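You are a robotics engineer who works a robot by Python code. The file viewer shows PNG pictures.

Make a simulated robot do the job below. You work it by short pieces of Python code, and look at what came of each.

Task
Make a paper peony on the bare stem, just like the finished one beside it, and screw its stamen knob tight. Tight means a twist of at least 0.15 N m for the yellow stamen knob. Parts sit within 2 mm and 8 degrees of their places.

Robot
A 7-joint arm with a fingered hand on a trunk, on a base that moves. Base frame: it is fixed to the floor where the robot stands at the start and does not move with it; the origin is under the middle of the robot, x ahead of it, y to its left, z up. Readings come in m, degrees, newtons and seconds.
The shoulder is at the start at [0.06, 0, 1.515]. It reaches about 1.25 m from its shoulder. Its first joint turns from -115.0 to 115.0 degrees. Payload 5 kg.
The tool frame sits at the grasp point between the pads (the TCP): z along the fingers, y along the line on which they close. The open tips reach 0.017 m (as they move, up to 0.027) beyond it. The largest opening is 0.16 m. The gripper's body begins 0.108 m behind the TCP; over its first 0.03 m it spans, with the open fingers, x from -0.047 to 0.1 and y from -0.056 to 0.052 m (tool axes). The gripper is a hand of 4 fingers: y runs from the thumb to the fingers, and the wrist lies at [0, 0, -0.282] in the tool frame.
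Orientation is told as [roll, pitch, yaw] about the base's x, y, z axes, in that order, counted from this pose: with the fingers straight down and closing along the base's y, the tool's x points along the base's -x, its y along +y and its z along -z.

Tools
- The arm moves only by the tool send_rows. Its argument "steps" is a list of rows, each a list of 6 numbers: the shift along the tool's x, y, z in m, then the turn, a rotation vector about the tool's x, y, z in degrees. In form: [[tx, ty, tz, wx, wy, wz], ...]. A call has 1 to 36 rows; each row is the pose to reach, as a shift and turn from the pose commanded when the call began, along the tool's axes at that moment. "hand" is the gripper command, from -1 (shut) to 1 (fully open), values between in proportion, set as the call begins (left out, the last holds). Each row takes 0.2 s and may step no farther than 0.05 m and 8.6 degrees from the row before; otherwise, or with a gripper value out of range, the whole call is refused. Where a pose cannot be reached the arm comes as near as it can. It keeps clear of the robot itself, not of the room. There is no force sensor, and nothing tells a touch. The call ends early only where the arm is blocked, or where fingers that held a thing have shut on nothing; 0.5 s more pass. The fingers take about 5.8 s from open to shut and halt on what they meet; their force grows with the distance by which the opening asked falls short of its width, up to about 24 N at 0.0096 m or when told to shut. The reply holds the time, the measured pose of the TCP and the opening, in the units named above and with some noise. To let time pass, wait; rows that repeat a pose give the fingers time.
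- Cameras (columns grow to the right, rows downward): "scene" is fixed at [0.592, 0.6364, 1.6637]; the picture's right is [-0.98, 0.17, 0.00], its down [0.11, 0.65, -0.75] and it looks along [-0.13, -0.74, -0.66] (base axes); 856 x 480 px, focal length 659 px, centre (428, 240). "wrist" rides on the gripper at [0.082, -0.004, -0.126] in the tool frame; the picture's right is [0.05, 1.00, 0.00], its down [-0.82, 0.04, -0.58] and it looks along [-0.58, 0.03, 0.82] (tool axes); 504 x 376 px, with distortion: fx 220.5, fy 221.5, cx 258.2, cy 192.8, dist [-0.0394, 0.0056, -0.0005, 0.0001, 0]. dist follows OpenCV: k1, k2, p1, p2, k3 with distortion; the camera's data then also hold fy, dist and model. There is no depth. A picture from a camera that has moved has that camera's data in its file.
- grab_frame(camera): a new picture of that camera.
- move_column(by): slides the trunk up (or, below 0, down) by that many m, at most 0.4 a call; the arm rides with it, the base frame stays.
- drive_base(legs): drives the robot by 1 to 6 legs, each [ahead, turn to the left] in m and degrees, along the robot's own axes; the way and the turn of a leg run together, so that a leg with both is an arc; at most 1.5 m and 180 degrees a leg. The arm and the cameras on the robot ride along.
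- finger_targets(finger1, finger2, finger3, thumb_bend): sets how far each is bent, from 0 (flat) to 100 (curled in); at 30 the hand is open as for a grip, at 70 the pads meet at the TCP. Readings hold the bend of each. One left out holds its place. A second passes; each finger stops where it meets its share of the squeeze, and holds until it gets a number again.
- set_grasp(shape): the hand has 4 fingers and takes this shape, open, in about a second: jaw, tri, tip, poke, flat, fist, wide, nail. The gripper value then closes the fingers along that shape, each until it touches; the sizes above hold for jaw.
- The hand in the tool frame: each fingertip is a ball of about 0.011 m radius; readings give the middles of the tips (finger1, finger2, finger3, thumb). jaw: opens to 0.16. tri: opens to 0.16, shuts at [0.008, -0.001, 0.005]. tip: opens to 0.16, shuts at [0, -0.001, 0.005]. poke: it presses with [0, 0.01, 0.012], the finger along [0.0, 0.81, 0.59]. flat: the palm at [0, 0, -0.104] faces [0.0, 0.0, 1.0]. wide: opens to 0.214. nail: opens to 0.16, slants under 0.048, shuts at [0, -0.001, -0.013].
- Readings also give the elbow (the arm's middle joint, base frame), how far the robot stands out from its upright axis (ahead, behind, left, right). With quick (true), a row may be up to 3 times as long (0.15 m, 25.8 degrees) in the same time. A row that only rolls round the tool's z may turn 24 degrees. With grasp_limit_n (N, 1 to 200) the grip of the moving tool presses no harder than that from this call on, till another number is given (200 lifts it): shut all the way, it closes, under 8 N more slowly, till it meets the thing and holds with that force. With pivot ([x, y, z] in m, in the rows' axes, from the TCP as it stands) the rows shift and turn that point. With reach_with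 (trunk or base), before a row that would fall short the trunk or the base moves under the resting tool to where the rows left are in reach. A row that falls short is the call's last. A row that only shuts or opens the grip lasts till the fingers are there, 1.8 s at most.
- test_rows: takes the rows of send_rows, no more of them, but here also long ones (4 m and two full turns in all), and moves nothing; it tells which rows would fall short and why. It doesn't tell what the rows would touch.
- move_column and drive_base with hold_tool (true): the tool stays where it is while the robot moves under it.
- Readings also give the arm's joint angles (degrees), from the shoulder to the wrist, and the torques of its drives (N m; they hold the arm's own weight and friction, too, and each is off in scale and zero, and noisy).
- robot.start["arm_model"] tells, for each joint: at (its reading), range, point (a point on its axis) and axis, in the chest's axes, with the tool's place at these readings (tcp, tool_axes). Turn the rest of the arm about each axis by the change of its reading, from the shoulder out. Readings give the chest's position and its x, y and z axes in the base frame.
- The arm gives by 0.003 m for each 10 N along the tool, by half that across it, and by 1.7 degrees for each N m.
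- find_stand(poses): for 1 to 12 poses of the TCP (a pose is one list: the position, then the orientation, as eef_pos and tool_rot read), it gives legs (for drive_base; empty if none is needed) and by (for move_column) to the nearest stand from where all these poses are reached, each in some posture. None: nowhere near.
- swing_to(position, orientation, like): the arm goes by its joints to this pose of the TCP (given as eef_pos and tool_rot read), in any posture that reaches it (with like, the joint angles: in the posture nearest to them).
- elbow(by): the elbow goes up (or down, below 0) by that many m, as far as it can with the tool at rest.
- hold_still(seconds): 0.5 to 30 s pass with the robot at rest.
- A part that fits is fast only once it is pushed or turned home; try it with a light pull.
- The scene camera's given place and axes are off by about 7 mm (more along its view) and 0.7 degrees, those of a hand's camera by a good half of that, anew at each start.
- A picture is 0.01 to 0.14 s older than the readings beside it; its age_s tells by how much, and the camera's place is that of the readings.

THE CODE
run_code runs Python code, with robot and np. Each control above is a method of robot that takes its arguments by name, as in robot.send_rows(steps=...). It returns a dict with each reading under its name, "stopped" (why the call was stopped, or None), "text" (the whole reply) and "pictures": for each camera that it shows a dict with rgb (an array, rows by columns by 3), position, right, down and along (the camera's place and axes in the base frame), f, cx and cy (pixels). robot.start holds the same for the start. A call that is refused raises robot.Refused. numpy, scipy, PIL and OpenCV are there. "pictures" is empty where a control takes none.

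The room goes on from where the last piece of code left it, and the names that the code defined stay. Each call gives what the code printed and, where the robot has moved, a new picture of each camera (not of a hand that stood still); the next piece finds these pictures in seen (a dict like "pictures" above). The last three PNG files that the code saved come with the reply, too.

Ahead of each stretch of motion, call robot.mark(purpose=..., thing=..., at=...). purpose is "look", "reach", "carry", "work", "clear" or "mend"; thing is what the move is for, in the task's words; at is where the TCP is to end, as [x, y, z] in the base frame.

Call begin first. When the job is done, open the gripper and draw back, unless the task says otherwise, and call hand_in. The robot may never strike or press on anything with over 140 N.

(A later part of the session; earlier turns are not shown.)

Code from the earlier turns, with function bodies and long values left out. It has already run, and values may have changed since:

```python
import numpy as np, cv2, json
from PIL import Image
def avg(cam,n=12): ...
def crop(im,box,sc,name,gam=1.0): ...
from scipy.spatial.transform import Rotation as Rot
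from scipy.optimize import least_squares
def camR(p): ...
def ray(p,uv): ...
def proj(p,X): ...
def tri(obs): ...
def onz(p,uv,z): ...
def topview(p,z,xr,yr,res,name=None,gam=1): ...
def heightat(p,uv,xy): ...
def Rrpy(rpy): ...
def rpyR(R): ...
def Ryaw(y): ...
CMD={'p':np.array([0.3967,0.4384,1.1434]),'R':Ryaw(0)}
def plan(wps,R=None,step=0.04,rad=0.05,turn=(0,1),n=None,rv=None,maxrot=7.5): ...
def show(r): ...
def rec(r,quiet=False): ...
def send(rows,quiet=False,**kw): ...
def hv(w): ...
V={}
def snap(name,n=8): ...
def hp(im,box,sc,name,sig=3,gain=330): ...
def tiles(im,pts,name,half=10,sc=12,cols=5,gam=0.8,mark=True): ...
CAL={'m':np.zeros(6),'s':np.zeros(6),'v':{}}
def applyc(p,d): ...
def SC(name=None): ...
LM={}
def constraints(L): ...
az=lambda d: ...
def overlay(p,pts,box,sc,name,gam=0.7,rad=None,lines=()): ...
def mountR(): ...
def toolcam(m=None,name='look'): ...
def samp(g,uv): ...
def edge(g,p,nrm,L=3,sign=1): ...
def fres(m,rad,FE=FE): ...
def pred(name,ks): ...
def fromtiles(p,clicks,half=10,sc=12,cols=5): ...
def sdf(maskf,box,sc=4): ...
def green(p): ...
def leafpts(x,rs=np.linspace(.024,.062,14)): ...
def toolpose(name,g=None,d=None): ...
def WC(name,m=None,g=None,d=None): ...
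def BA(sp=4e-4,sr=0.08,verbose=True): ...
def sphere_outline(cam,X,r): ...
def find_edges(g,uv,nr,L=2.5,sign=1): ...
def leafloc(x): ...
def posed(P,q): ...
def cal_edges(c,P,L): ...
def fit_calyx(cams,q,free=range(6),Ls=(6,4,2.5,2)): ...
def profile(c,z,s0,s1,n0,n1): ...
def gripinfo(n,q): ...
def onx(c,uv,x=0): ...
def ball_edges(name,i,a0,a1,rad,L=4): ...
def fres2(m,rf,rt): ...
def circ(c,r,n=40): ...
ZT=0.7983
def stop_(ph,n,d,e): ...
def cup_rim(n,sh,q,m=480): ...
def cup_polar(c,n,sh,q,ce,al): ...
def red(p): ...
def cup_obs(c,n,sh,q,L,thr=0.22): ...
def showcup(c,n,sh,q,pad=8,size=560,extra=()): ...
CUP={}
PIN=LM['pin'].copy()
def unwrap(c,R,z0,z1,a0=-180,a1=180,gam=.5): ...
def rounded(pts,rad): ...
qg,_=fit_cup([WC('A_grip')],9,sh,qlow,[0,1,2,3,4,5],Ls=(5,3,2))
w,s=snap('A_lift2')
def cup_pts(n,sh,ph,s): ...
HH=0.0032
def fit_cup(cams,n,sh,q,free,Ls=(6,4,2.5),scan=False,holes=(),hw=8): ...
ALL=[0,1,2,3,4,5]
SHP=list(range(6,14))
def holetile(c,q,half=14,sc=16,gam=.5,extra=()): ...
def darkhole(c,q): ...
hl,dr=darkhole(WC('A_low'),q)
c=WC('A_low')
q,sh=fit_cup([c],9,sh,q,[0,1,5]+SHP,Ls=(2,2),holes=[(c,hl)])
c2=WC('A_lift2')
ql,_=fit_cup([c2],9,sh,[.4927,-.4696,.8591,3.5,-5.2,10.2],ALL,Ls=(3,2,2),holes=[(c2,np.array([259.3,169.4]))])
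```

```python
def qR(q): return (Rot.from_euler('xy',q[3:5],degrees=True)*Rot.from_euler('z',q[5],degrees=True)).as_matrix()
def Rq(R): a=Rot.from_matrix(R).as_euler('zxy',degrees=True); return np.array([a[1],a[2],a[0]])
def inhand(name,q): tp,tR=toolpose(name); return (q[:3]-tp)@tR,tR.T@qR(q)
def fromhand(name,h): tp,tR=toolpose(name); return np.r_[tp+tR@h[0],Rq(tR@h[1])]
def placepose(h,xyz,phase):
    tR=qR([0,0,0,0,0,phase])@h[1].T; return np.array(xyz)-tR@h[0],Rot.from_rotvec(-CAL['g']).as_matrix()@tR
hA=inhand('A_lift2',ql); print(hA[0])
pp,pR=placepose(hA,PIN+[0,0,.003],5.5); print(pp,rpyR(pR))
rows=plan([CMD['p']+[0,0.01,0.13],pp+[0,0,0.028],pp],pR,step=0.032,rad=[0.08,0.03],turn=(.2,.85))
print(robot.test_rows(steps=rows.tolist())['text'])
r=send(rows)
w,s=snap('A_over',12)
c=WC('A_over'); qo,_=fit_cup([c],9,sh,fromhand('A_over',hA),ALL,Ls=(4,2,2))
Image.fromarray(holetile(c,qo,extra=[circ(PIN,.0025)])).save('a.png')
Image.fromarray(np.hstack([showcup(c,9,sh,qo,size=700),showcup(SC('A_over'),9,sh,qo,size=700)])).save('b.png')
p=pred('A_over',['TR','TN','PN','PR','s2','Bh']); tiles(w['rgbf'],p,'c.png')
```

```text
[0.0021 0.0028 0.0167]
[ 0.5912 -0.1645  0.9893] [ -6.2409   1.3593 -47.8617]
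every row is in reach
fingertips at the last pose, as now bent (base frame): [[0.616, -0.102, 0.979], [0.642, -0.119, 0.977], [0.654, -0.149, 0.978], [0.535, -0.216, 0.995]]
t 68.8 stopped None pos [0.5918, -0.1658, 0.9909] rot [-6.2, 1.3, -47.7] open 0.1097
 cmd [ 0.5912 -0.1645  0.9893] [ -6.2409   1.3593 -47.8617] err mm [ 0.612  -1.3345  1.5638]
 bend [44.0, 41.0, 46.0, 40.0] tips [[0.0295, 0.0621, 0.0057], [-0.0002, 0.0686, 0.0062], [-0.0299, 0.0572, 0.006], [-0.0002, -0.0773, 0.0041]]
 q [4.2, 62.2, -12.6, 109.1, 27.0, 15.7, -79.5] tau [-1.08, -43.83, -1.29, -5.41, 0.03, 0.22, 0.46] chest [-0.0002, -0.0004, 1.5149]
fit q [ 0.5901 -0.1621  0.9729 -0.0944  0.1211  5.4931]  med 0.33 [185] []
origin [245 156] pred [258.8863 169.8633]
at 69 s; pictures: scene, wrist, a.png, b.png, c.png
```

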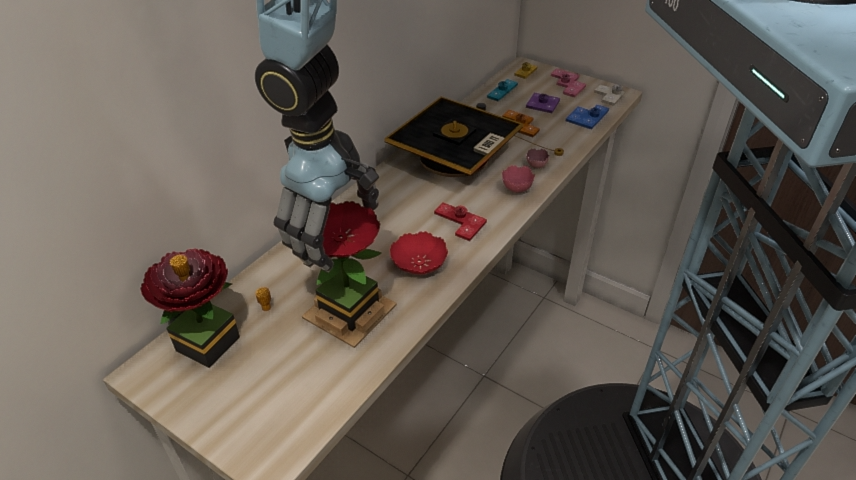

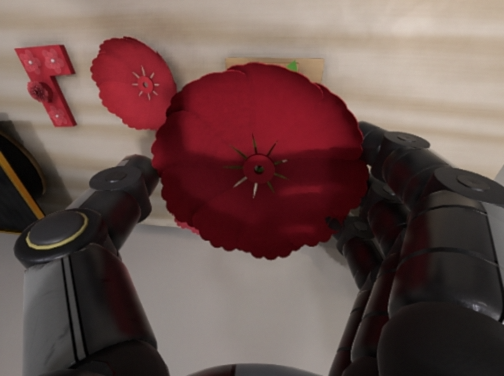

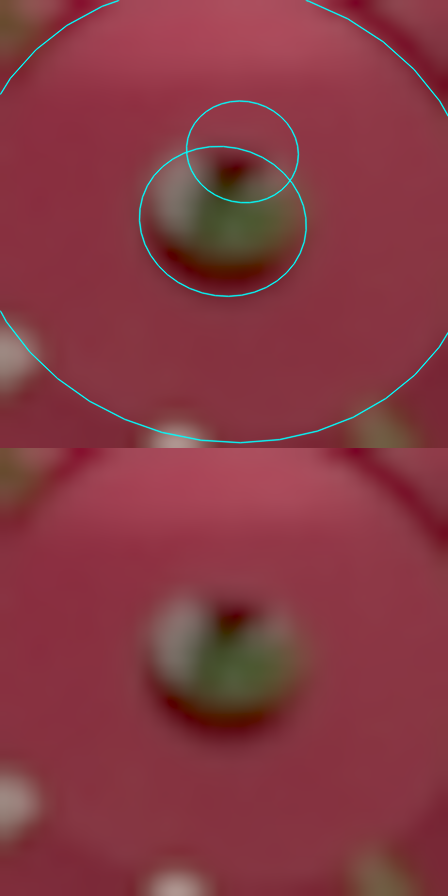

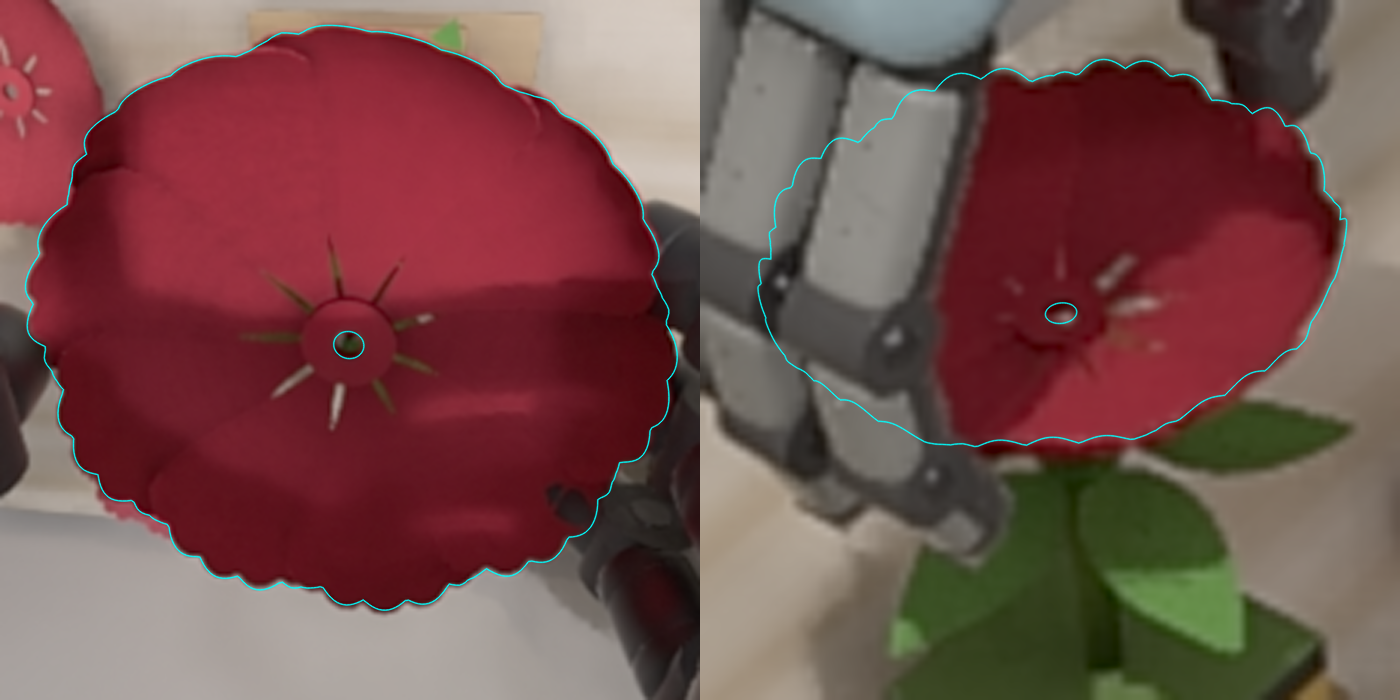

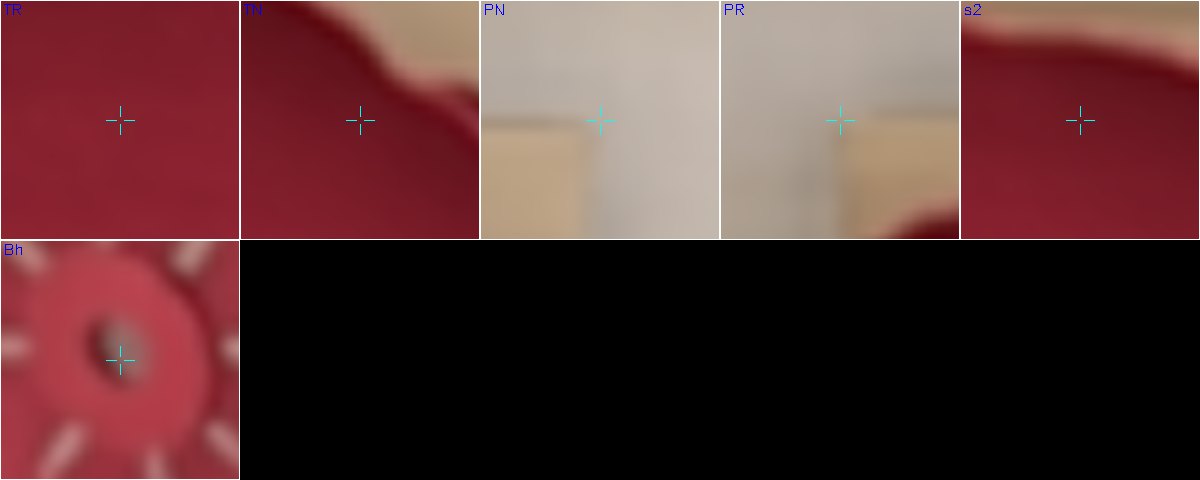

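```python
cs=SC('A_over'); qs,_=fit_cup([cs],9,sh,qo,[0,2],Ls=(2,1.5)); print(PIN)
Image.fromarray(holetile(cs,qo,half=9,sc=28,extra=[circ(PIN,.0025)])).save('a.png')
```

```text
fit q [ 0.5904 -0.1621  0.9724 -0.0944  0.1211  5.4931]  med 0.28 [130] []
[ 0.5902 -0.162   0.9695]
origin [331 228] pred [340.4686 236.677 ]
at 69 s; pictures: a.png
```

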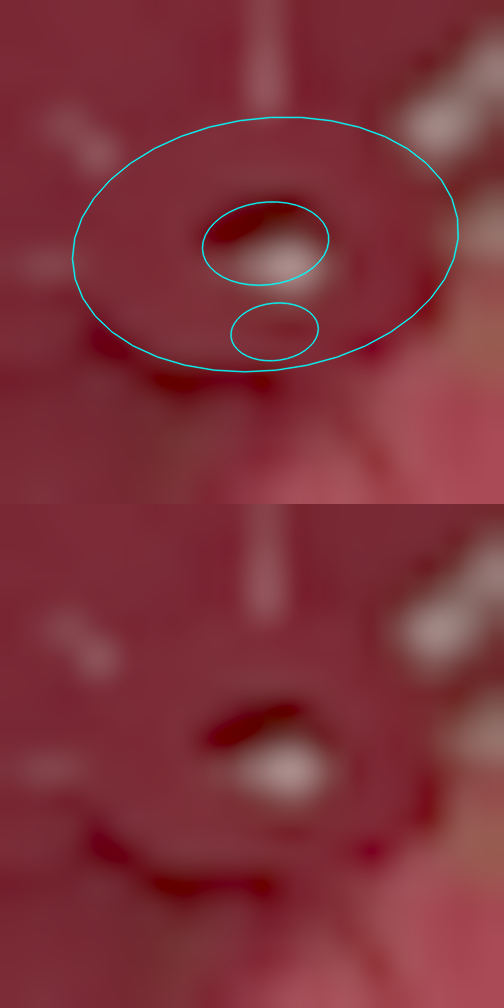

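```python
hA=inhand('A_over',qo)
r=send(plan([CMD['p']+[0,0,-0.008]],n=4))
w,s=snap('A_in',12)
c=WC('A_in'); qo,_=fit_cup([c],9,sh,fromhand('A_in',hA),ALL,Ls=(4,2,2))
Image.fromarray(holetile(c,qo,extra=[circ(PIN,.0025)])).save('a.png')
```

```text
t 69.9 stopped None pos [0.5915, -0.1652, 0.9818] rot [-6.2, 1.3, -47.7] open 0.1097
 cmd [ 0.5912 -0.1645  0.9813] [ -6.2409   1.3593 -47.8617] err mm [ 0.312  -0.7345  0.4638]
 bend [44.0, 41.0, 46.0, 40.0] tips [[0.0295, 0.0621, 0.0057], [-0.0002, 0.0686, 0.0062], [-0.0299, 0.0572, 0.006], [-0.0002, -0.0773, 0.0041]]
 q [4.5, 63.2, -12.3, 108.5, 27.0, 15.3, -79.4] tau [-1.07, -45.61, -1.97, -4.2, 0.07, 0.2, 0.53] chest [-0.0001, -0.0005, 1.5149]
fit q [ 0.5901 -0.1621  0.9648 -0.0757  0.0758  5.4848]  med 0.3 [179] []
origin [245 156] pred [258.9209 169.8312]
at 70 s; pictures: scene, wrist, a.png
```

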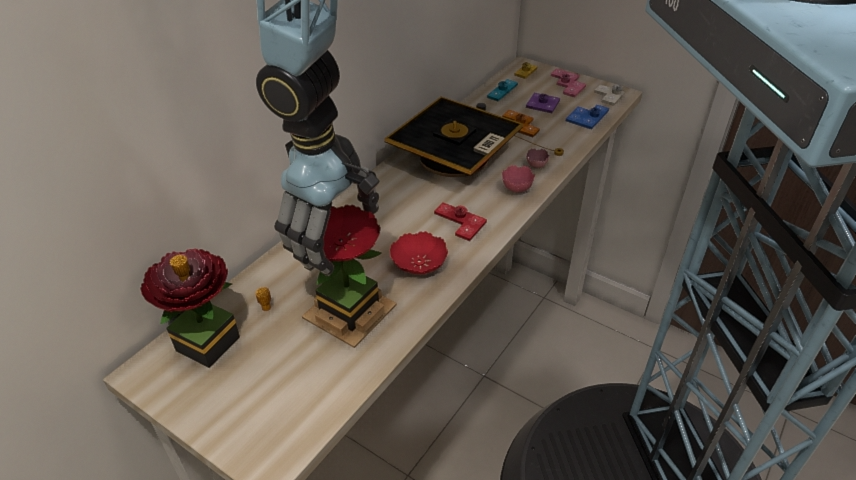

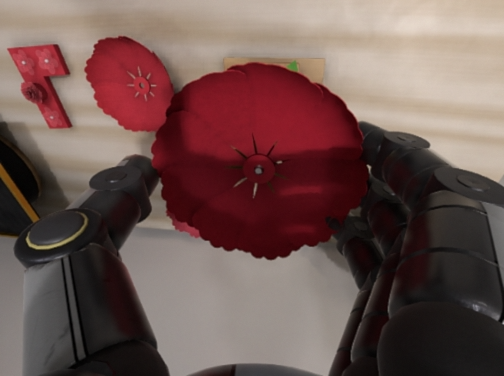

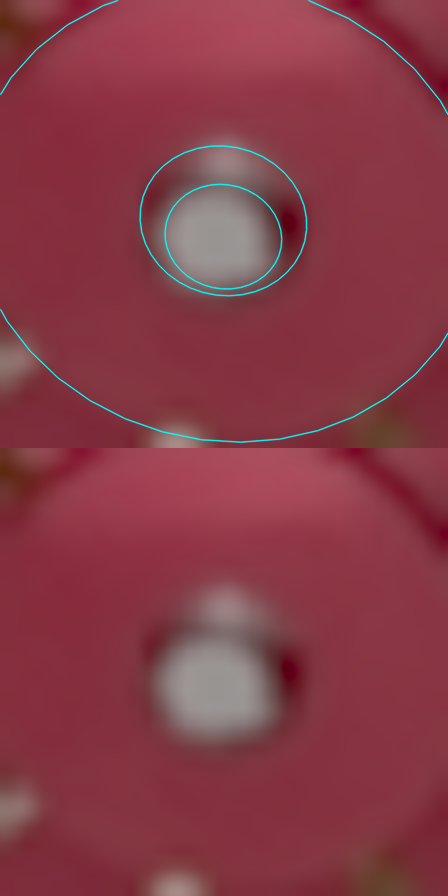

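```python
r=send(plan([CMD['p']+CMD['R']@[0,-.0003,0]+[0,0,-0.0260]],step=0.008))
w,s=snap('A_seat',12)
c=WC('A_seat'); qo,_=fit_cup([c],9,sh,fromhand('A_seat',hA),ALL,Ls=(4,2,2))
def tipsincup(name,q,n,sh):
    tp,tR=toolpose(name); T=(tp+np.array(V[name]['r']['fingertips'])@tR.T-q[:3])@qR(q)
    P=cup_pts(n,sh,np.linspace(0,2*np.pi,720)[None],np.linspace(.3,1,60)[:,None]).reshape(-1,3)
    for i,t in enumerate(T):
        d=np.linalg.norm(P-t,axis=1); j=d.argmin(); print(name,i,'rho %.1f z %.1f rel az %.1f dist %.1f at rho %.1f z %.1f'%(np.hypot(*t[:2])*1e3,t[2]*1e3,(az(t)+180/n)%(360/n)-180/n,d[j]*1e3,np.hypot(*P[j,:2])*1e3,P[j,2]*1e3))
tipsincup('A_grip',qg,9,sh); tipsincup('A_seat',qo,9,sh)
crop(w['rgbf'],(200,120,320,240),8,'a.png',.55)
```

```text
t 71.3 stopped None pos [0.5917, -0.1667, 0.9572] rot [-6.2, 1.3, -47.7] open 0.1092
 cmd [ 0.591  -0.1647  0.9554] [ -6.2409   1.3593 -47.8617] err mm [ 0.7326 -2.0339  1.8312]
 bend [45.0, 41.0, 47.0, 40.0] tips [[0.0295, 0.0621, 0.0057], [-0.0002, 0.0686, 0.0062], [-0.0301, 0.0573, 0.0063], [-0.0002, -0.0773, 0.0041]]
 q [5.4, 65.9, -11.3, 106.9, 26.8, 13.9, -79.3] tau [-0.92, -46.19, -1.6, -3.62, 0.09, 0.24, 0.58] chest [-0.0001, -0.0007, 1.5149]
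fit q [ 0.5905 -0.1611  0.9401  1.1427 -0.5067  5.6815]  med 0.29 [167] []
A_grip 0 rho 72.3 z 12.1 rel az -19.1 dist 11.6 at rho 63.0 z 18.8
A_grip 1 rho 74.5 z 11.5 rel az -3.4 dist 14.2 at rho 62.7 z 19.2
A_grip 2 rho 73.0 z 11.8 rel az 12.8 dist 12.1 at rho 63.2 z 18.8
A_grip 3 rho 79.7 z 19.9 rel az 18.9 dist 15.2 at rho 64.6 z 20.8
A_seat 0 rho 64.9 z 2.1 rel az -19.1 dist 13.5 at rho 57.2 z 12.9
A_seat 1 rho 65.5 z 0.3 rel az -6.0 dist 15.5 at rho 56.5 z 12.8
A_seat 2 rho 63.4 z 1.2 rel az 5.4 dist 13.3 at rho 56.1 z 12.3
A_seat 3 rho 79.0 z 21.2 rel az 18.7 dist 14.5 at rho 64.6 z 20.8
at 71 s; pictures: scene, wrist, a.png
```

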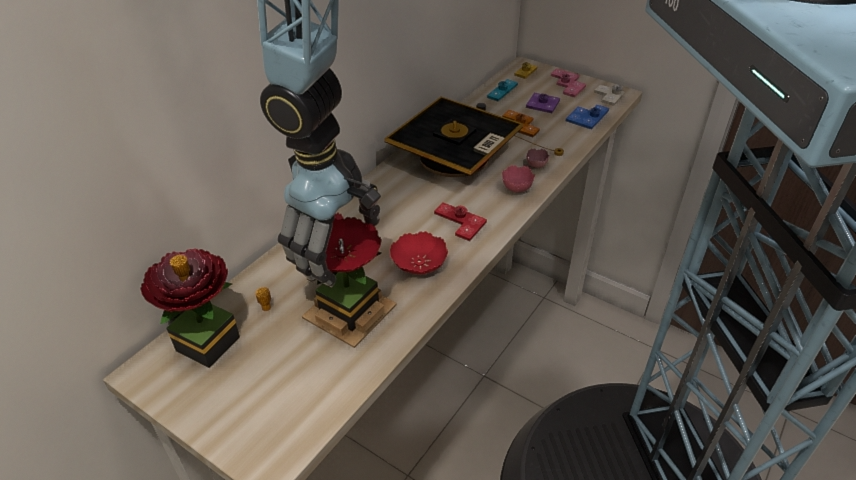

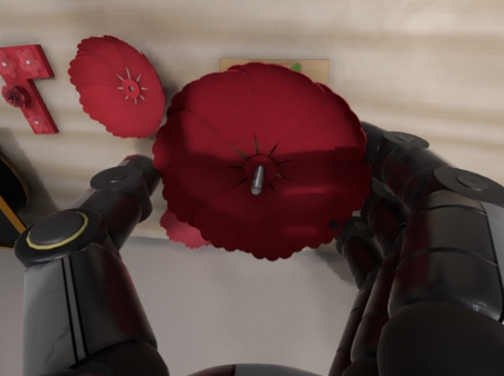

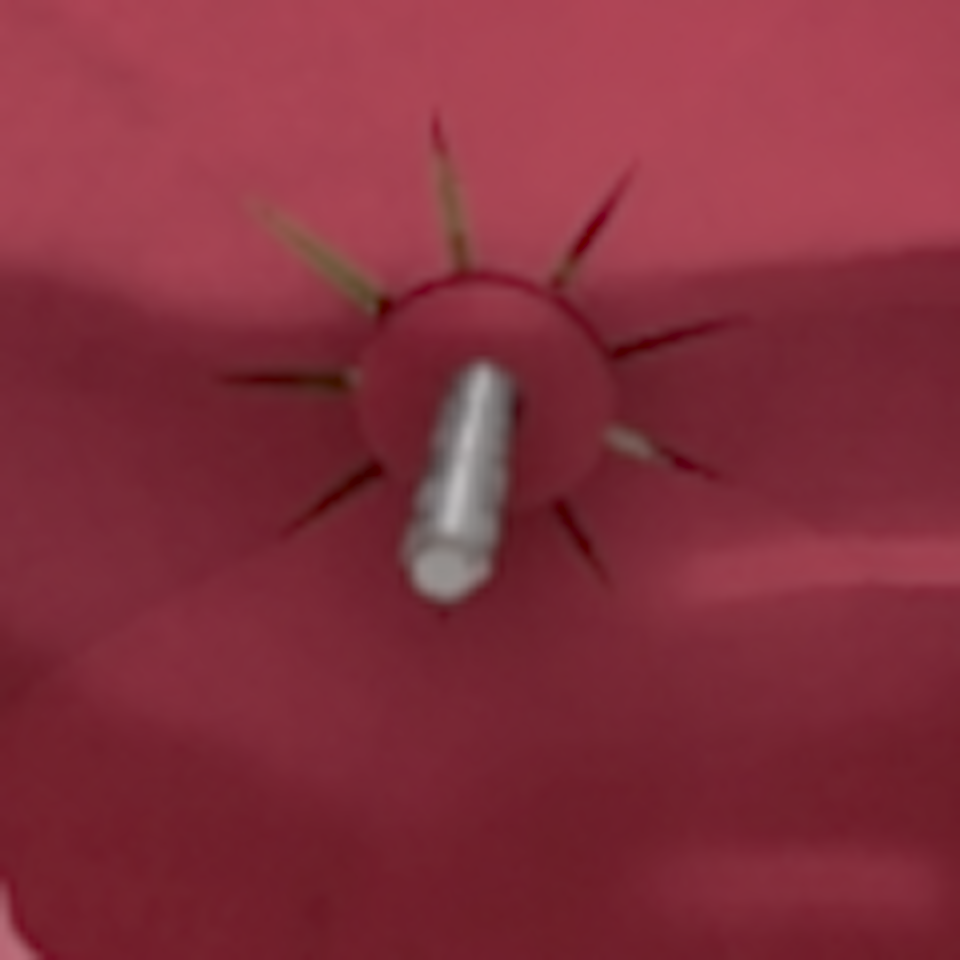

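```python
robot.mark(purpose='clear',thing='largest petal ring of the paper peony',at=[CMD['p'][0],CMD['p'][1],1.01])
r=send([[0]*6],hand=hv(0.148),grasp_limit_n=200)
w,s=snap('A_rel')
c=WC('A_rel'); qAs,_=fit_cup([c],9,sh,qo,ALL,Ls=(4,2,2))
B=CUP['B']['q'][:2]
for uv in [(434,212),(443,203),(487,221),(470,240),(455,235)]:
    P=onz(SC(),uv,.803); print('redL',(P-CUP['B']['q'][:3])@Ryaw(-44))
for k in ['PR','PF','TR','TF','pin']: print(k,(LM[k]-CUP['B']['q'][:3])@Ryaw(-44))
```

```text
t 73.0 stopped None pos [0.5916, -0.1665, 0.9574] rot [-6.1, 1.3, -47.7] open 0.1479
 cmd [ 0.591  -0.1647  0.9554] [ -6.2409   1.3593 -47.8617] err mm [ 0.6326 -1.8339  2.0312]
 bend [33.0, 33.0, 33.0, 33.0] tips [[0.03, 0.0852, 0.0055], [0.0003, 0.0839, 0.007], [-0.0306, 0.085, 0.0064], [0.0004, -0.0874, 0.0048]]
 q [5.4, 65.9, -11.3, 107.0, 26.8, 13.9, -79.3] tau [-1.53, -45.07, -1.34, -4.46, 0.17, 0.23, 0.48] chest [-0.0001, -0.0005, 1.5149]
fit q [ 0.5905 -0.161   0.9385  1.0576  0.1155  5.6461]  med 0.27 [196] []
redL [-0.0565 -0.1377 -0.0047]
redL [-0.0572 -0.1734 -0.0047]
redL [ 0.0503 -0.1735 -0.0047]
redL [ 0.0515 -0.104  -0.0047]
redL [ 0.0187 -0.1003 -0.0047]
PR [ 0.0303  0.115  -0.0051]
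PF [-0.0892  0.1137 -0.0051]
TR [ 0.0079  0.1365 -0.0644]
TF [-0.0674  0.1355 -0.0644]
pin [-0.0305  0.1742 -0.1712]
at 73 s; pictures: scene, wrist
```

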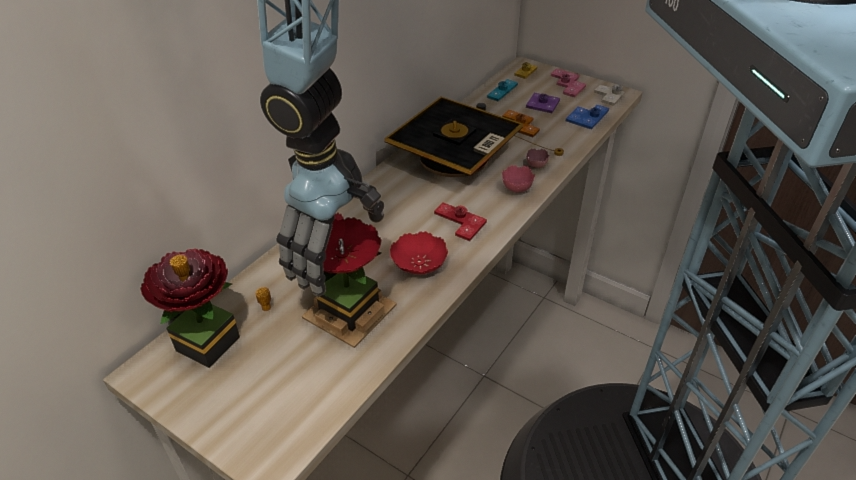

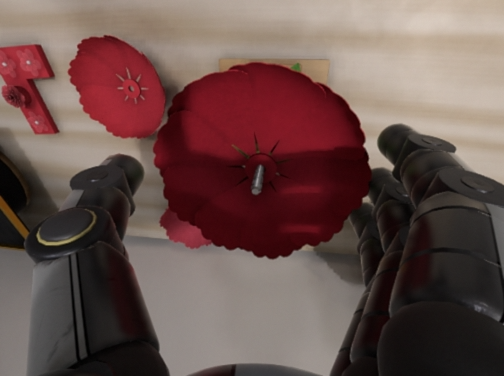

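```python
tc=toolcam()
for nm,uv,x in [('f1 PIP .148',(463,182),.043),('f1 DIP .148',(421,143),.042),('f1 PIP y=.062',(460,181),.043),('f1 DIP y=.062',(401,139),.042),('f1 PIP y=.044',(440,178),.043),('f1 DIP y=.044',(376,134),.042),('th PIP .148',(68,228),.015),('th DIP .148',(102,178),.014),('th PIP -.077',(56,229),.015),('th DIP -.077',(110,180),.014),('th PIP -.054',(68,228),.015),('th DIP -.054',(145,177),.014),('th DIP -.029',(184,177),.014),('f1 DIP .033',(355,131),.042)]: print(nm,onx(tc,uv,x))
```

```text
f1 PIP .148 [ 0.043   0.0663 -0.0608]
f1 DIP .148 [ 0.042   0.0743 -0.0258]
f1 PIP y=.062 [ 0.043   0.0657 -0.0602]
f1 DIP y=.062 [ 0.042   0.0667 -0.0222]
f1 PIP y=.044 [ 0.043   0.0596 -0.0589]
f1 DIP y=.044 [ 0.042   0.0567 -0.0174]
th PIP .148 [ 0.015  -0.0718 -0.0603]
th DIP .148 [ 0.014  -0.0804 -0.0231]
th PIP -.077 [ 0.015  -0.076  -0.0611]
th DIP -.077 [ 0.014  -0.0752 -0.0246]
th PIP -.054 [ 0.015  -0.0718 -0.0603]
th DIP -.054 [ 0.014  -0.0588 -0.0204]
th DIP -.029 [ 0.014  -0.0385 -0.0189]
f1 DIP .033 [ 0.042   0.0472 -0.0148]
at 73 s; pictures: none, as the robot has not moved
```

```python
cams=[SC(),WC('s1'),WC('s2'),WC('s4')]
q,shB=fit_cup(cams,8,list(CUP['B']['sh'])+[.001,0,.5],CUP['B']['q'],[0,1,5]+SHP,Ls=(2.5,2)); CUP['B']=dict(n=8,q=q,sh=shB)
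B=LM['Bh'][:2]; yB=q[5]-90; gz=ZT+shB[1]-0.0055+0.006
robot.mark(purpose='reach',thing='second petal ring of the paper peony',at=[*B,gz])
rows=plan([np.r_[CMD['p'][:2],1.03],np.r_[B,1.02],np.r_[B,0.995]],Ryaw(yB),step=0.036,rad=[0.035,0.04],turn=(.15,.9))
r=send(rows,quiet=True)
w,s=snap('B_pre')
r=send(plan([np.r_[B,gz]],step=0.03),hand=hv(0.122))
w,s=snap('B_low')
c=WC('B_low'); ql,_=fit_cup([c],8,shB,q,[0,1,2,5],Ls=(4,2))
hl,dr=darkhole(c,ql); print(hl,dr)
q,shB=fit_cup([c],8,shB,np.r_[ql[:2],ZT,ql[3:]],[0,1,5]+SHP,Ls=(2,2),holes=[(c,hl)]); CUP['B']=dict(n=8,q=q,sh=shB)
Image.fromarray(showcup(c,8,shB,q,size=900,pad=40)).save('a.png'); tipsincup('B_low',q,8,shB)
```

```text
fit q [ 0.447  -0.2664  0.7983  0.      0.     21.7584] sh [ 0.0546  0.0323 92.1931  0.1491  0.0693  0.0008 -0.0004  0.4964] med 0.24 [240, 215, 239, 218] []
t 77.6 stopped None pos [0.4475, -0.2667, 0.831] rot [0.0, 0.1, -68.4] open 0.1221
 cmd [ 0.4471 -0.266   0.8311] [  0.       0.     -68.2416] err mm [ 0.387  -0.7405 -0.0919]
 bend [40.0, 40.0, 40.0, 40.0] tips [[0.0304, 0.071, 0.0072], [0.0002, 0.0722, 0.0059], [-0.0295, 0.0706, 0.0067], [0.0001, -0.073, 0.0045]]
 q [39.3, 78.3, 4.6, 110.5, 27.2, -9.7, -86.9] tau [-0.8, -43.72, 3.77, 0.31, 0.12, 0.1, 0.51] chest [-0.0009, 0.0002, 1.5143]
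fit q [ 0.4476 -0.2656  0.7985  0.      0.     21.8103]  med 0.33 [231] []
[256.6017 160.9897] 0.17663415945736413
fit q [ 0.4475 -0.2654  0.7983  0.      0.     21.725 ] sh [ 0.0547  0.0324 86.8752  0.1267  0.0628  0.0009 -0.0005  0.4931] med 0.22 [229] [array([ 0.01, -0.  ])]
B_low 0 rho 76.6 z 25.6 rel az -21.9 dist 22.2 at rho 54.6 z 26.8
B_low 1 rho 71.6 z 26.8 rel az -0.1 dist 17.5 at rho 54.4 z 30.0
B_low 2 rho 76.1 z 26.0 rel az 21.9 dist 21.6 at rho 54.6 z 26.8
B_low 3 rho 73.6 z 28.4 rel az 0.2 dist 19.2 at rho 54.6 z 31.1
at 78 s; pictures: scene, wrist, a.png
```

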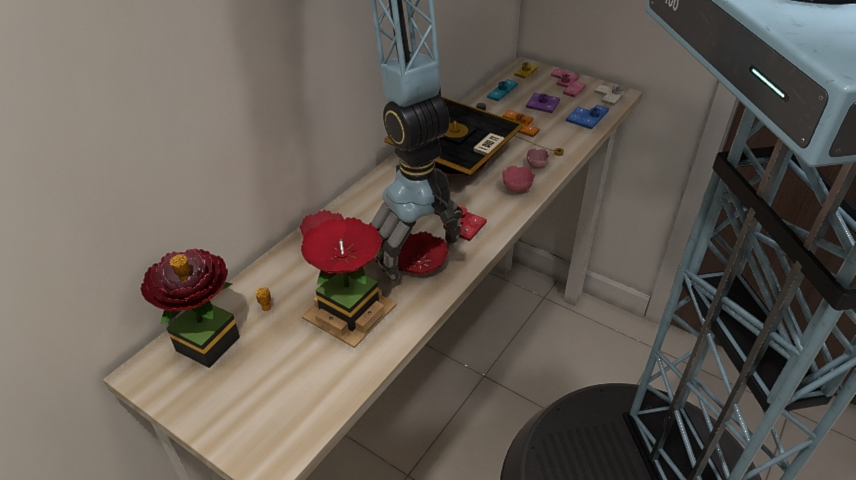

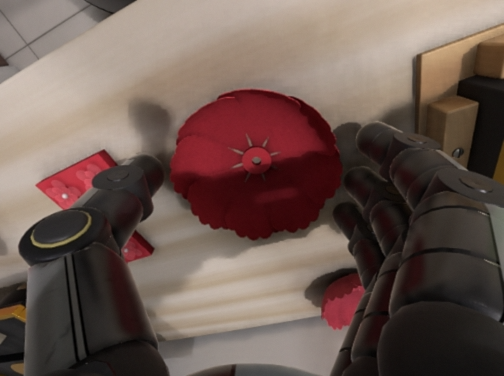

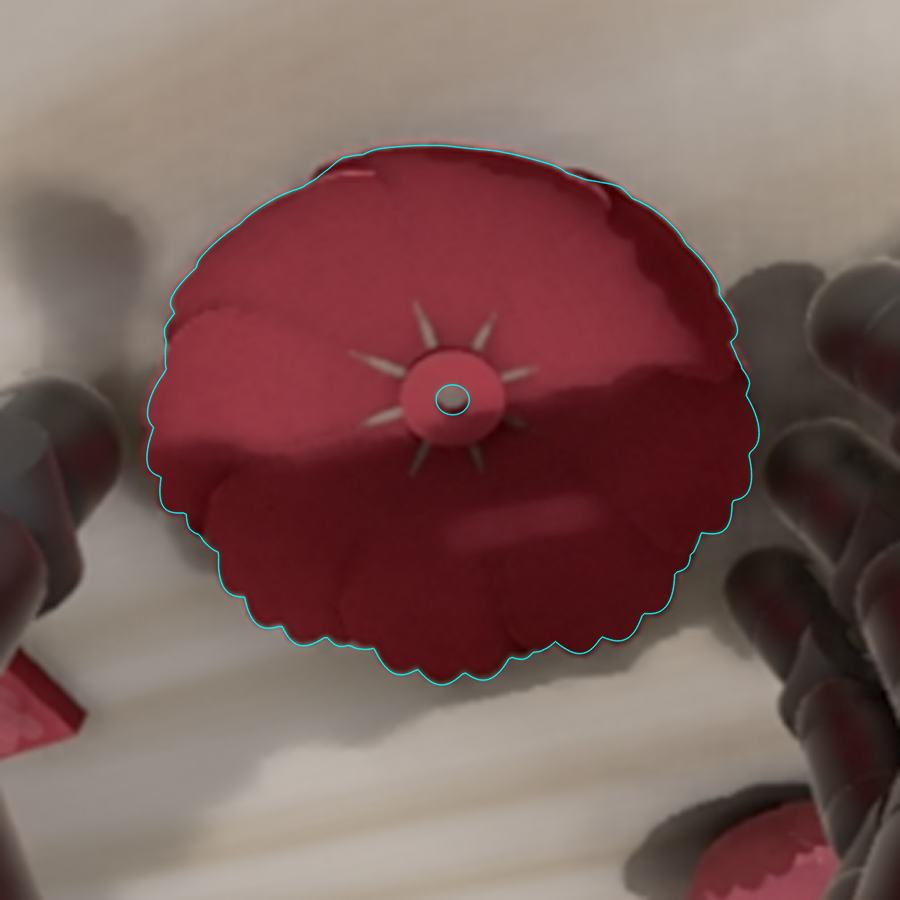

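```python
r=send([[0]*6],hand=hv(0.088),grasp_limit_n=4)
w,s=snap('B_grip')
c=WC('B_grip'); qg,_=fit_cup([c],8,shB,q,ALL,Ls=(5,3,2))
Image.fromarray(showcup(c,8,shB,qg,size=900,pad=40)).save('a.png'); tipsincup('B_grip',qg,8,shB)
```

```text
t 79.0 stopped None pos [0.4474, -0.2666, 0.8312] rot [0.0, 0.1, -68.4] open 0.1026
 cmd [ 0.4471 -0.266   0.8311] [  0.       0.     -68.2416] err mm [ 0.287  -0.6405  0.1081]
 bend [46.0, 43.0, 46.0, 44.0] tips [[0.0301, 0.0592, 0.0071], [-0.0007, 0.0643, 0.0064], [-0.0307, 0.0591, 0.0062], [0.0007, -0.068, 0.0044]]
 q [39.3, 78.3, 4.6, 110.5, 27.1, -9.8, -86.9] tau [-1.16, -42.7, 3.65, -0.26, 0.17, 0.15, 0.4] chest [-0.0007, 0.0001, 1.5143]
fit q [ 0.4484 -0.2647  0.7989  1.0462 -2.0192 21.9506]  med 0.21 [191] []
B_grip 0 rho 65.5 z 22.6 rel az -18.4 dist 12.8 at rho 53.8 z 26.4
B_grip 1 rho 63.6 z 23.2 rel az -1.3 dist 10.6 at rho 53.4 z 26.4
B_grip 2 rho 66.2 z 23.7 rel az 16.6 dist 12.2 at rho 54.4 z 26.4
B_grip 3 rho 68.5 z 30.6 rel az -0.3 dist 14.0 at rho 54.6 z 31.8
at 79 s; pictures: scene, wrist, a.png
```

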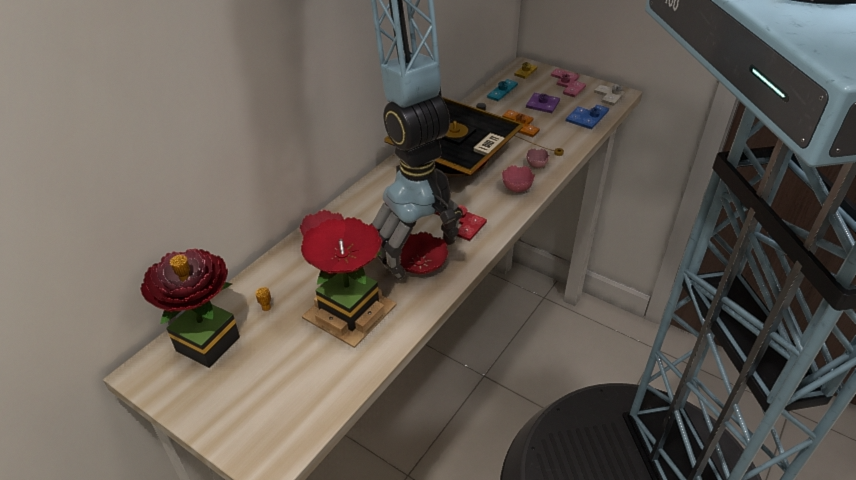

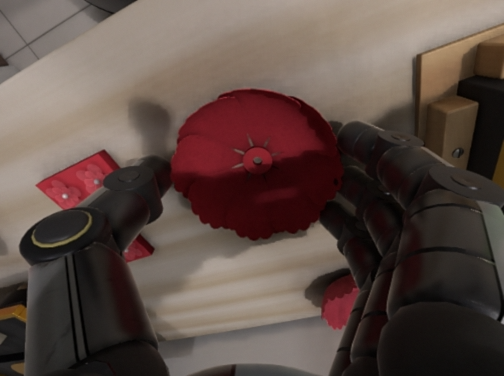

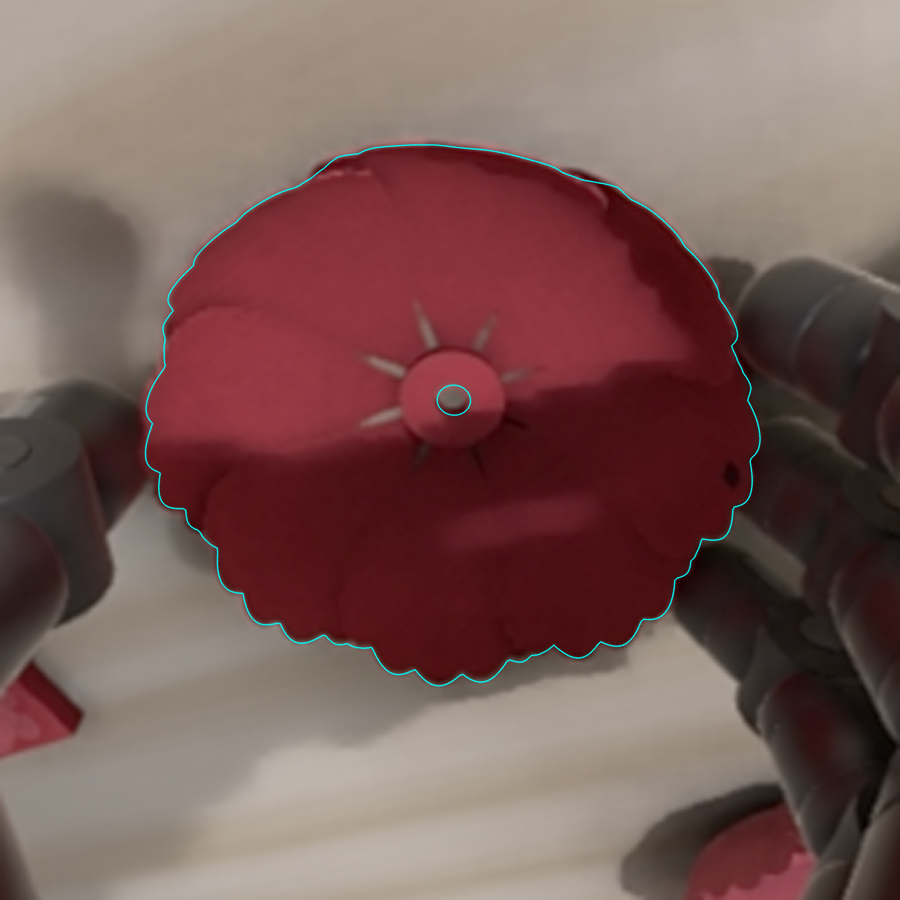

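```python
robot.mark(purpose='carry',thing='second petal ring of the paper peony',at=[PIN[0],PIN[1],0.98])
hB=inhand('B_grip',qg)
r=send([[0,0,-z,0,0,0] for z in (0.0005,0.002,0.006,0.012,0.02)])
w,s=snap('B_lift')
c=WC('B_lift'); ql,_=fit_cup([c],8,shB,fromhand('B_lift',hB),ALL,Ls=(7,5,3,2))
Image.fromarray(showcup(c,8,shB,ql,size=900,pad=40)).save('a.png'); tipsincup('B_lift',ql,8,shB)
```

```text
t 80.4 stopped None pos [0.4476, -0.2662, 0.852] rot [0.0, 0.1, -68.4] open 0.1019
 cmd [ 0.4471 -0.266   0.8511] [  0.       0.     -68.2416] err mm [ 0.487  -0.2405  0.9081]
 bend [46.0, 43.0, 46.0, 44.0] tips [[0.0301, 0.0592, 0.0071], [-0.0007, 0.0643, 0.0064], [-0.0307, 0.0591, 0.0062], [0.0, -0.0666, 0.0037]]
 q [39.1, 76.0, 4.5, 112.5, 27.0, -9.5, -86.4] tau [-1.04, -43.21, 2.94, 0.41, 0.27, 0.21, 0.56] chest [-0.0009, 0.0004, 1.5143]
fit q [ 0.4485 -0.2645  0.8193  1.1583 -1.7673 21.9041]  med 0.23 [202] []
B_lift 0 rho 65.2 z 22.4 rel az -18.4 dist 12.7 at rho 53.5 z 26.1
B_lift 1 rho 63.4 z 23.1 rel az -1.4 dist 10.5 at rho 53.4 z 26.4
B_lift 2 rho 66.1 z 23.7 rel az 16.5 dist 12.1 at rho 54.4 z 26.4
B_lift 3 rho 67.4 z 30.6 rel az 0.4 dist 12.8 at rho 54.6 z 31.7
at 80 s; pictures: scene, wrist, a.png
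```

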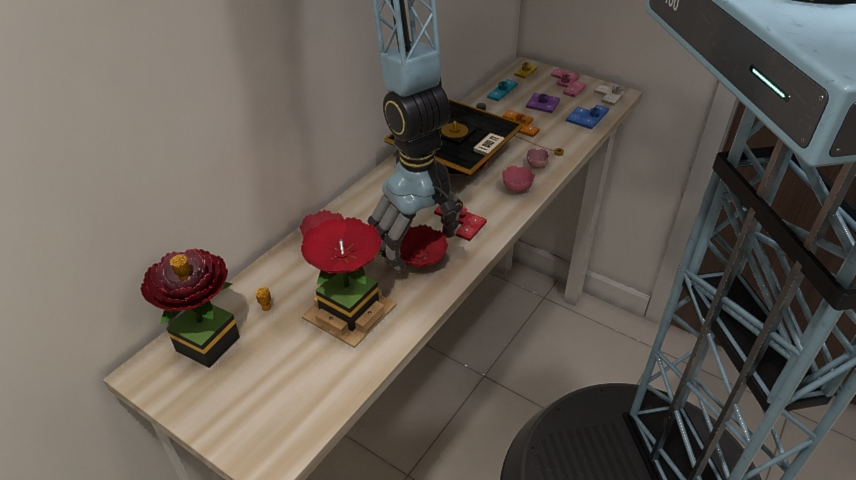

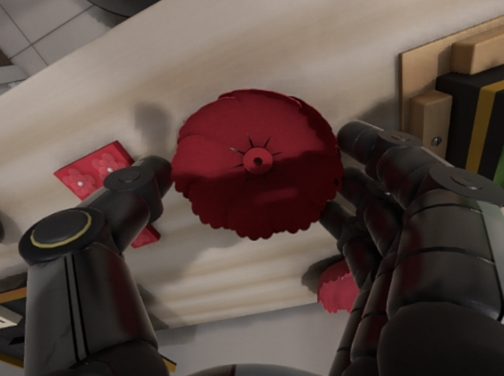

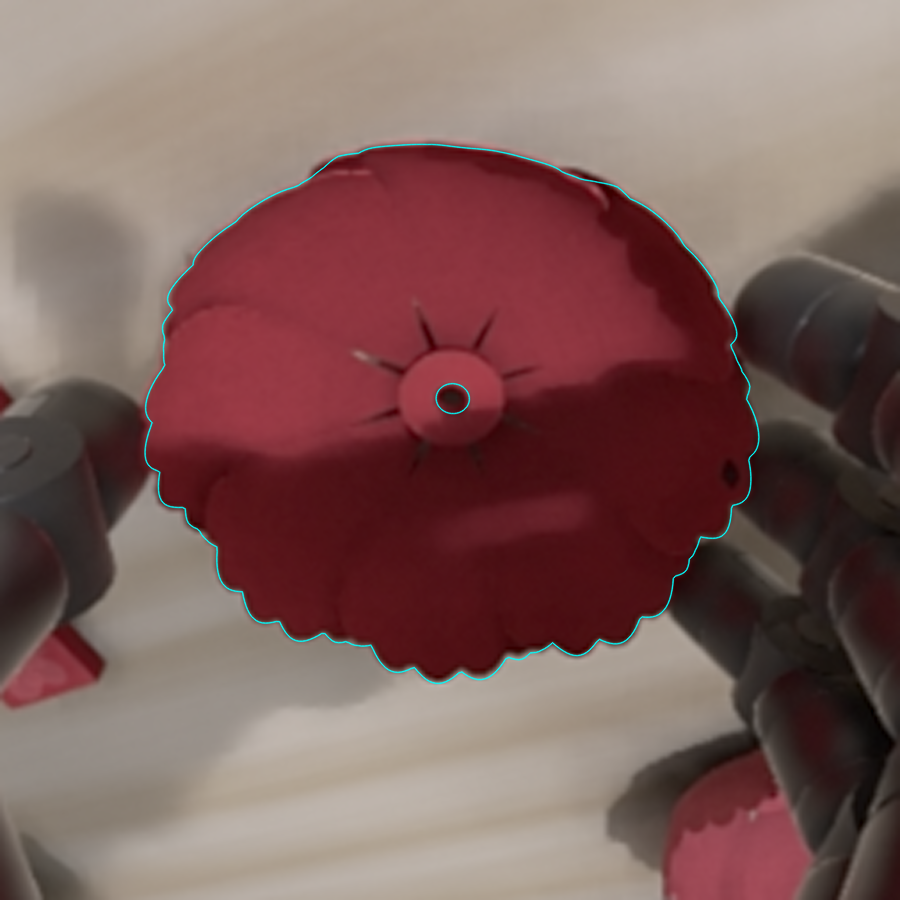

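```python
def over(name,n,sh,h):
    w,s=snap(name,12); c=WC(name); cs=SC(name)
    qo,_=fit_cup([c],n,sh,fromhand(name,h),ALL,Ls=(4,2,2))
    qs,_=fit_cup([cs],n,sh,qo,[0,2],Ls=(2,1.5)); print('pin',PIN)
    a=holetile(c,qo,extra=[circ(PIN,.0025)]); b=holetile(cs,qo,half=8,sc=28,extra=[circ(PIN,.0025)])
    Image.fromarray(np.hstack([a,b])).save('a.png')
    Image.fromarray(np.hstack([showcup(c,n,sh,qo,size=700,pad=20),showcup(cs,n,sh,qo,size=700,pad=14)])).save('b.png')
    p=pred(name,['TR','TN','PN','PR','s2']); tiles(w['rgbf'],p,'c.png')
    return qo,qs,p
hB=inhand('B_lift',ql)
pp,pR=placepose(hB,PIN+[0,0,.003],21.5); print(pp,rpyR(pR))
rows=plan([np.r_[CMD['p'][:2],pp[2]+.028],pp+[0,0,0.028],pp],pR,step=0.032,rad=[0.06,0.03],turn=(.3,.85))
r=send(rows)
qo,qs,p=over('B_over',8,shB,hB)
```

```text
[ 0.5898 -0.1628  1.0043] [ -2.0703  -0.4205 -68.6579]
t 83.8 stopped None pos [0.5909, -0.1629, 1.0051] rot [-2.0, -0.2, -68.4] open 0.1019
 cmd [ 0.5898 -0.1628  1.0043] [ -2.0703  -0.4205 -68.6579] err mm [ 1.082  -0.0809  0.7853]
 bend [46.0, 43.0, 46.0, 44.0] tips [[0.0301, 0.0592, 0.0071], [-0.0007, 0.0643, 0.0064], [-0.03, 0.0595, 0.0062], [0.0, -0.0666, 0.0037]]
 q [7.4, 59.6, -10.4, 112.5, 37.8, 12.4, -71.5] tau [-0.81, -44.34, -0.89, -4.85, 0.35, 0.12, 0.37] chest [-0.0007, 0.0003, 1.5139]
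fit q [ 0.5902 -0.1611  0.974   1.4856  0.7482 21.0292]  med 0.3 [97] []
fit q [ 0.5905 -0.1611  0.9734  1.4856  0.7482 21.0292]  med 0.13 [108] []
pin [ 0.5902 -0.162   0.9695]
origin [245 147] pred [258.5091 161.1836]
origin [332 229] pred [340.371 236.552]
at 84 s; pictures: scene, wrist, a.png, b.png, c.png
```

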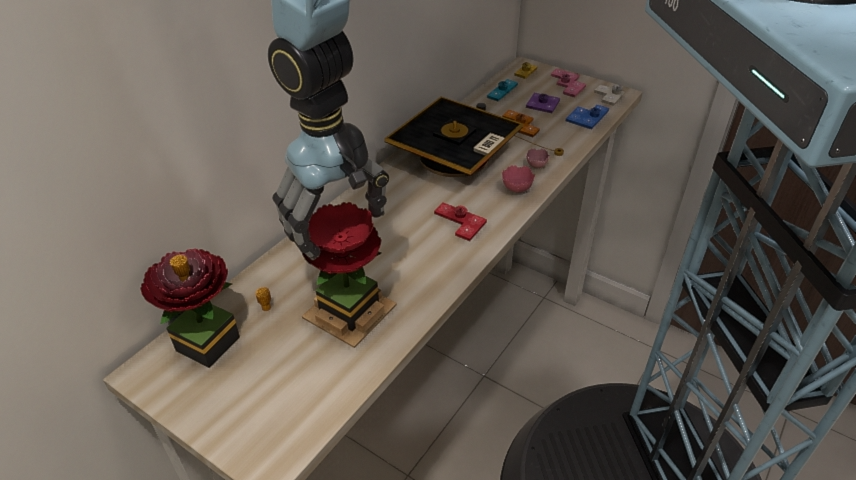

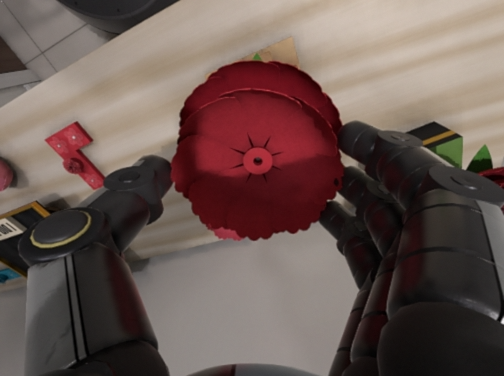

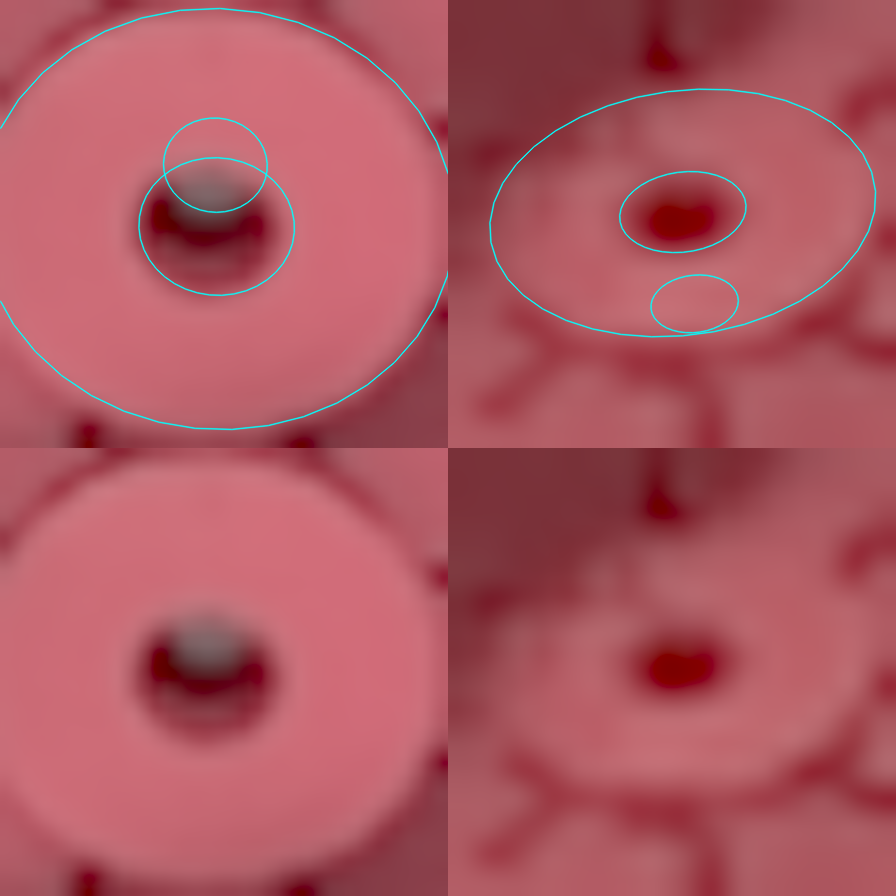

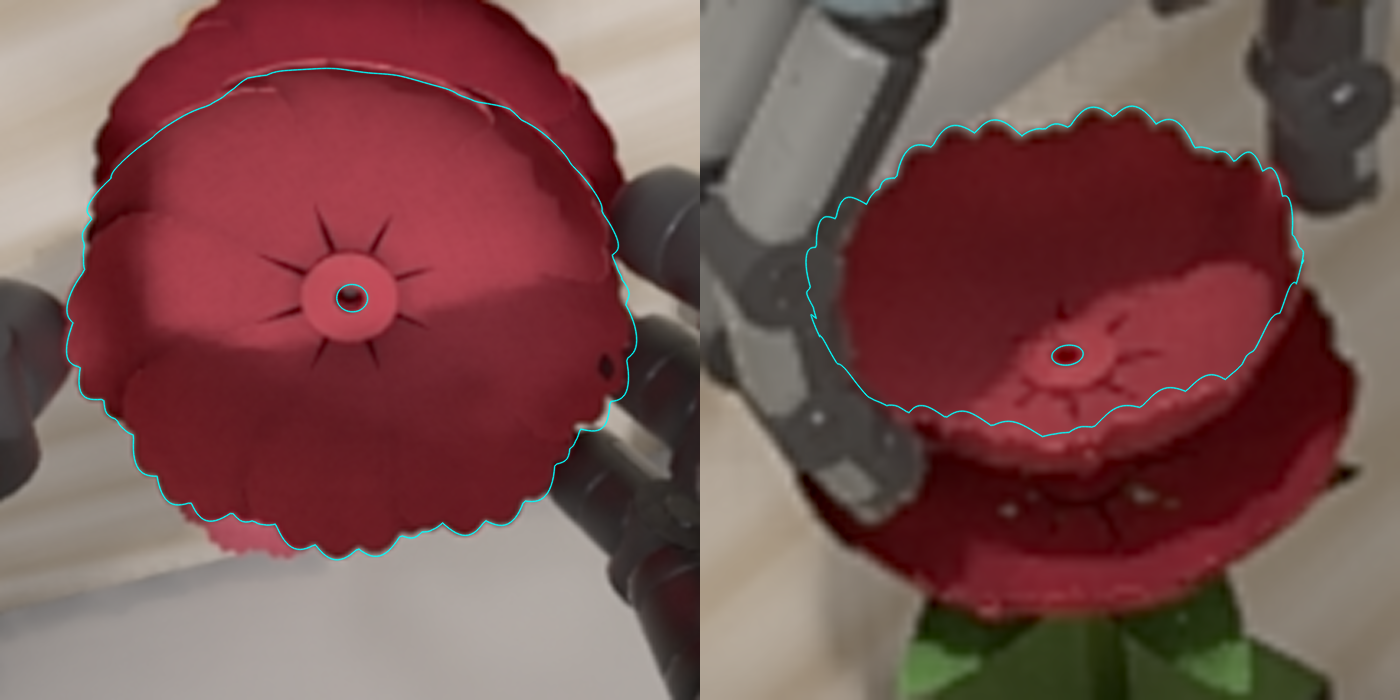

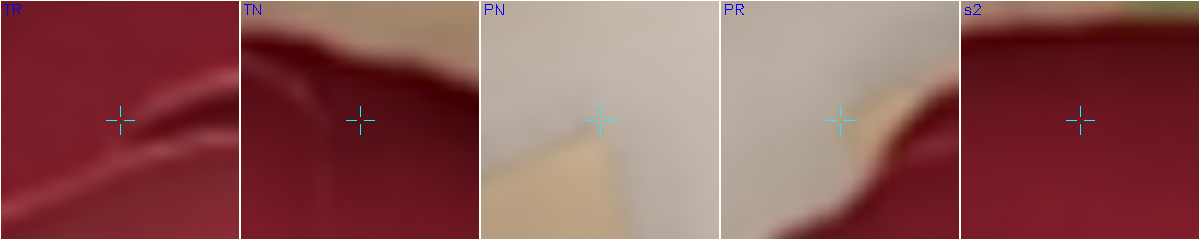

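```python
print(proj(WC('B_over'),posed(np.array([0,0,HH]),fromhand('B_over',hB))))
r=send(plan([CMD['p']+[-.0001,0,-0.008]],n=4))
w,s=snap('B_in',12)
c=WC('B_in'); qo=fromhand('B_in',hB)
Image.fromarray(holetile(c,qo,extra=[circ(PIN,.0025)])).save('a.png')
```

```text
[[258.1186 161.0874]]
t 84.8 stopped None pos [0.5901, -0.163, 0.9974] rot [-2.0, -0.1, -68.4] open 0.1019
 cmd [ 0.5897 -0.1628  0.9963] [ -2.0703  -0.4205 -68.6579] err mm [ 0.382  -0.1809  1.0853]
 bend [46.0, 43.0, 46.0, 44.0] tips [[0.0301, 0.0592, 0.0071], [-0.0007, 0.0643, 0.0064], [-0.03, 0.0595, 0.0062], [0.0, -0.0666, 0.0037]]
 q [7.9, 60.3, -9.8, 112.1, 37.8, 11.8, -71.7] tau [-0.94, -44.67, -0.42, -4.16, 0.25, 0.07, 0.45] chest [-0.0006, 0.0002, 1.5139]
origin [244 147] pred [258.1186 161.0874]
at 85 s; pictures: scene, wrist, a.png
```

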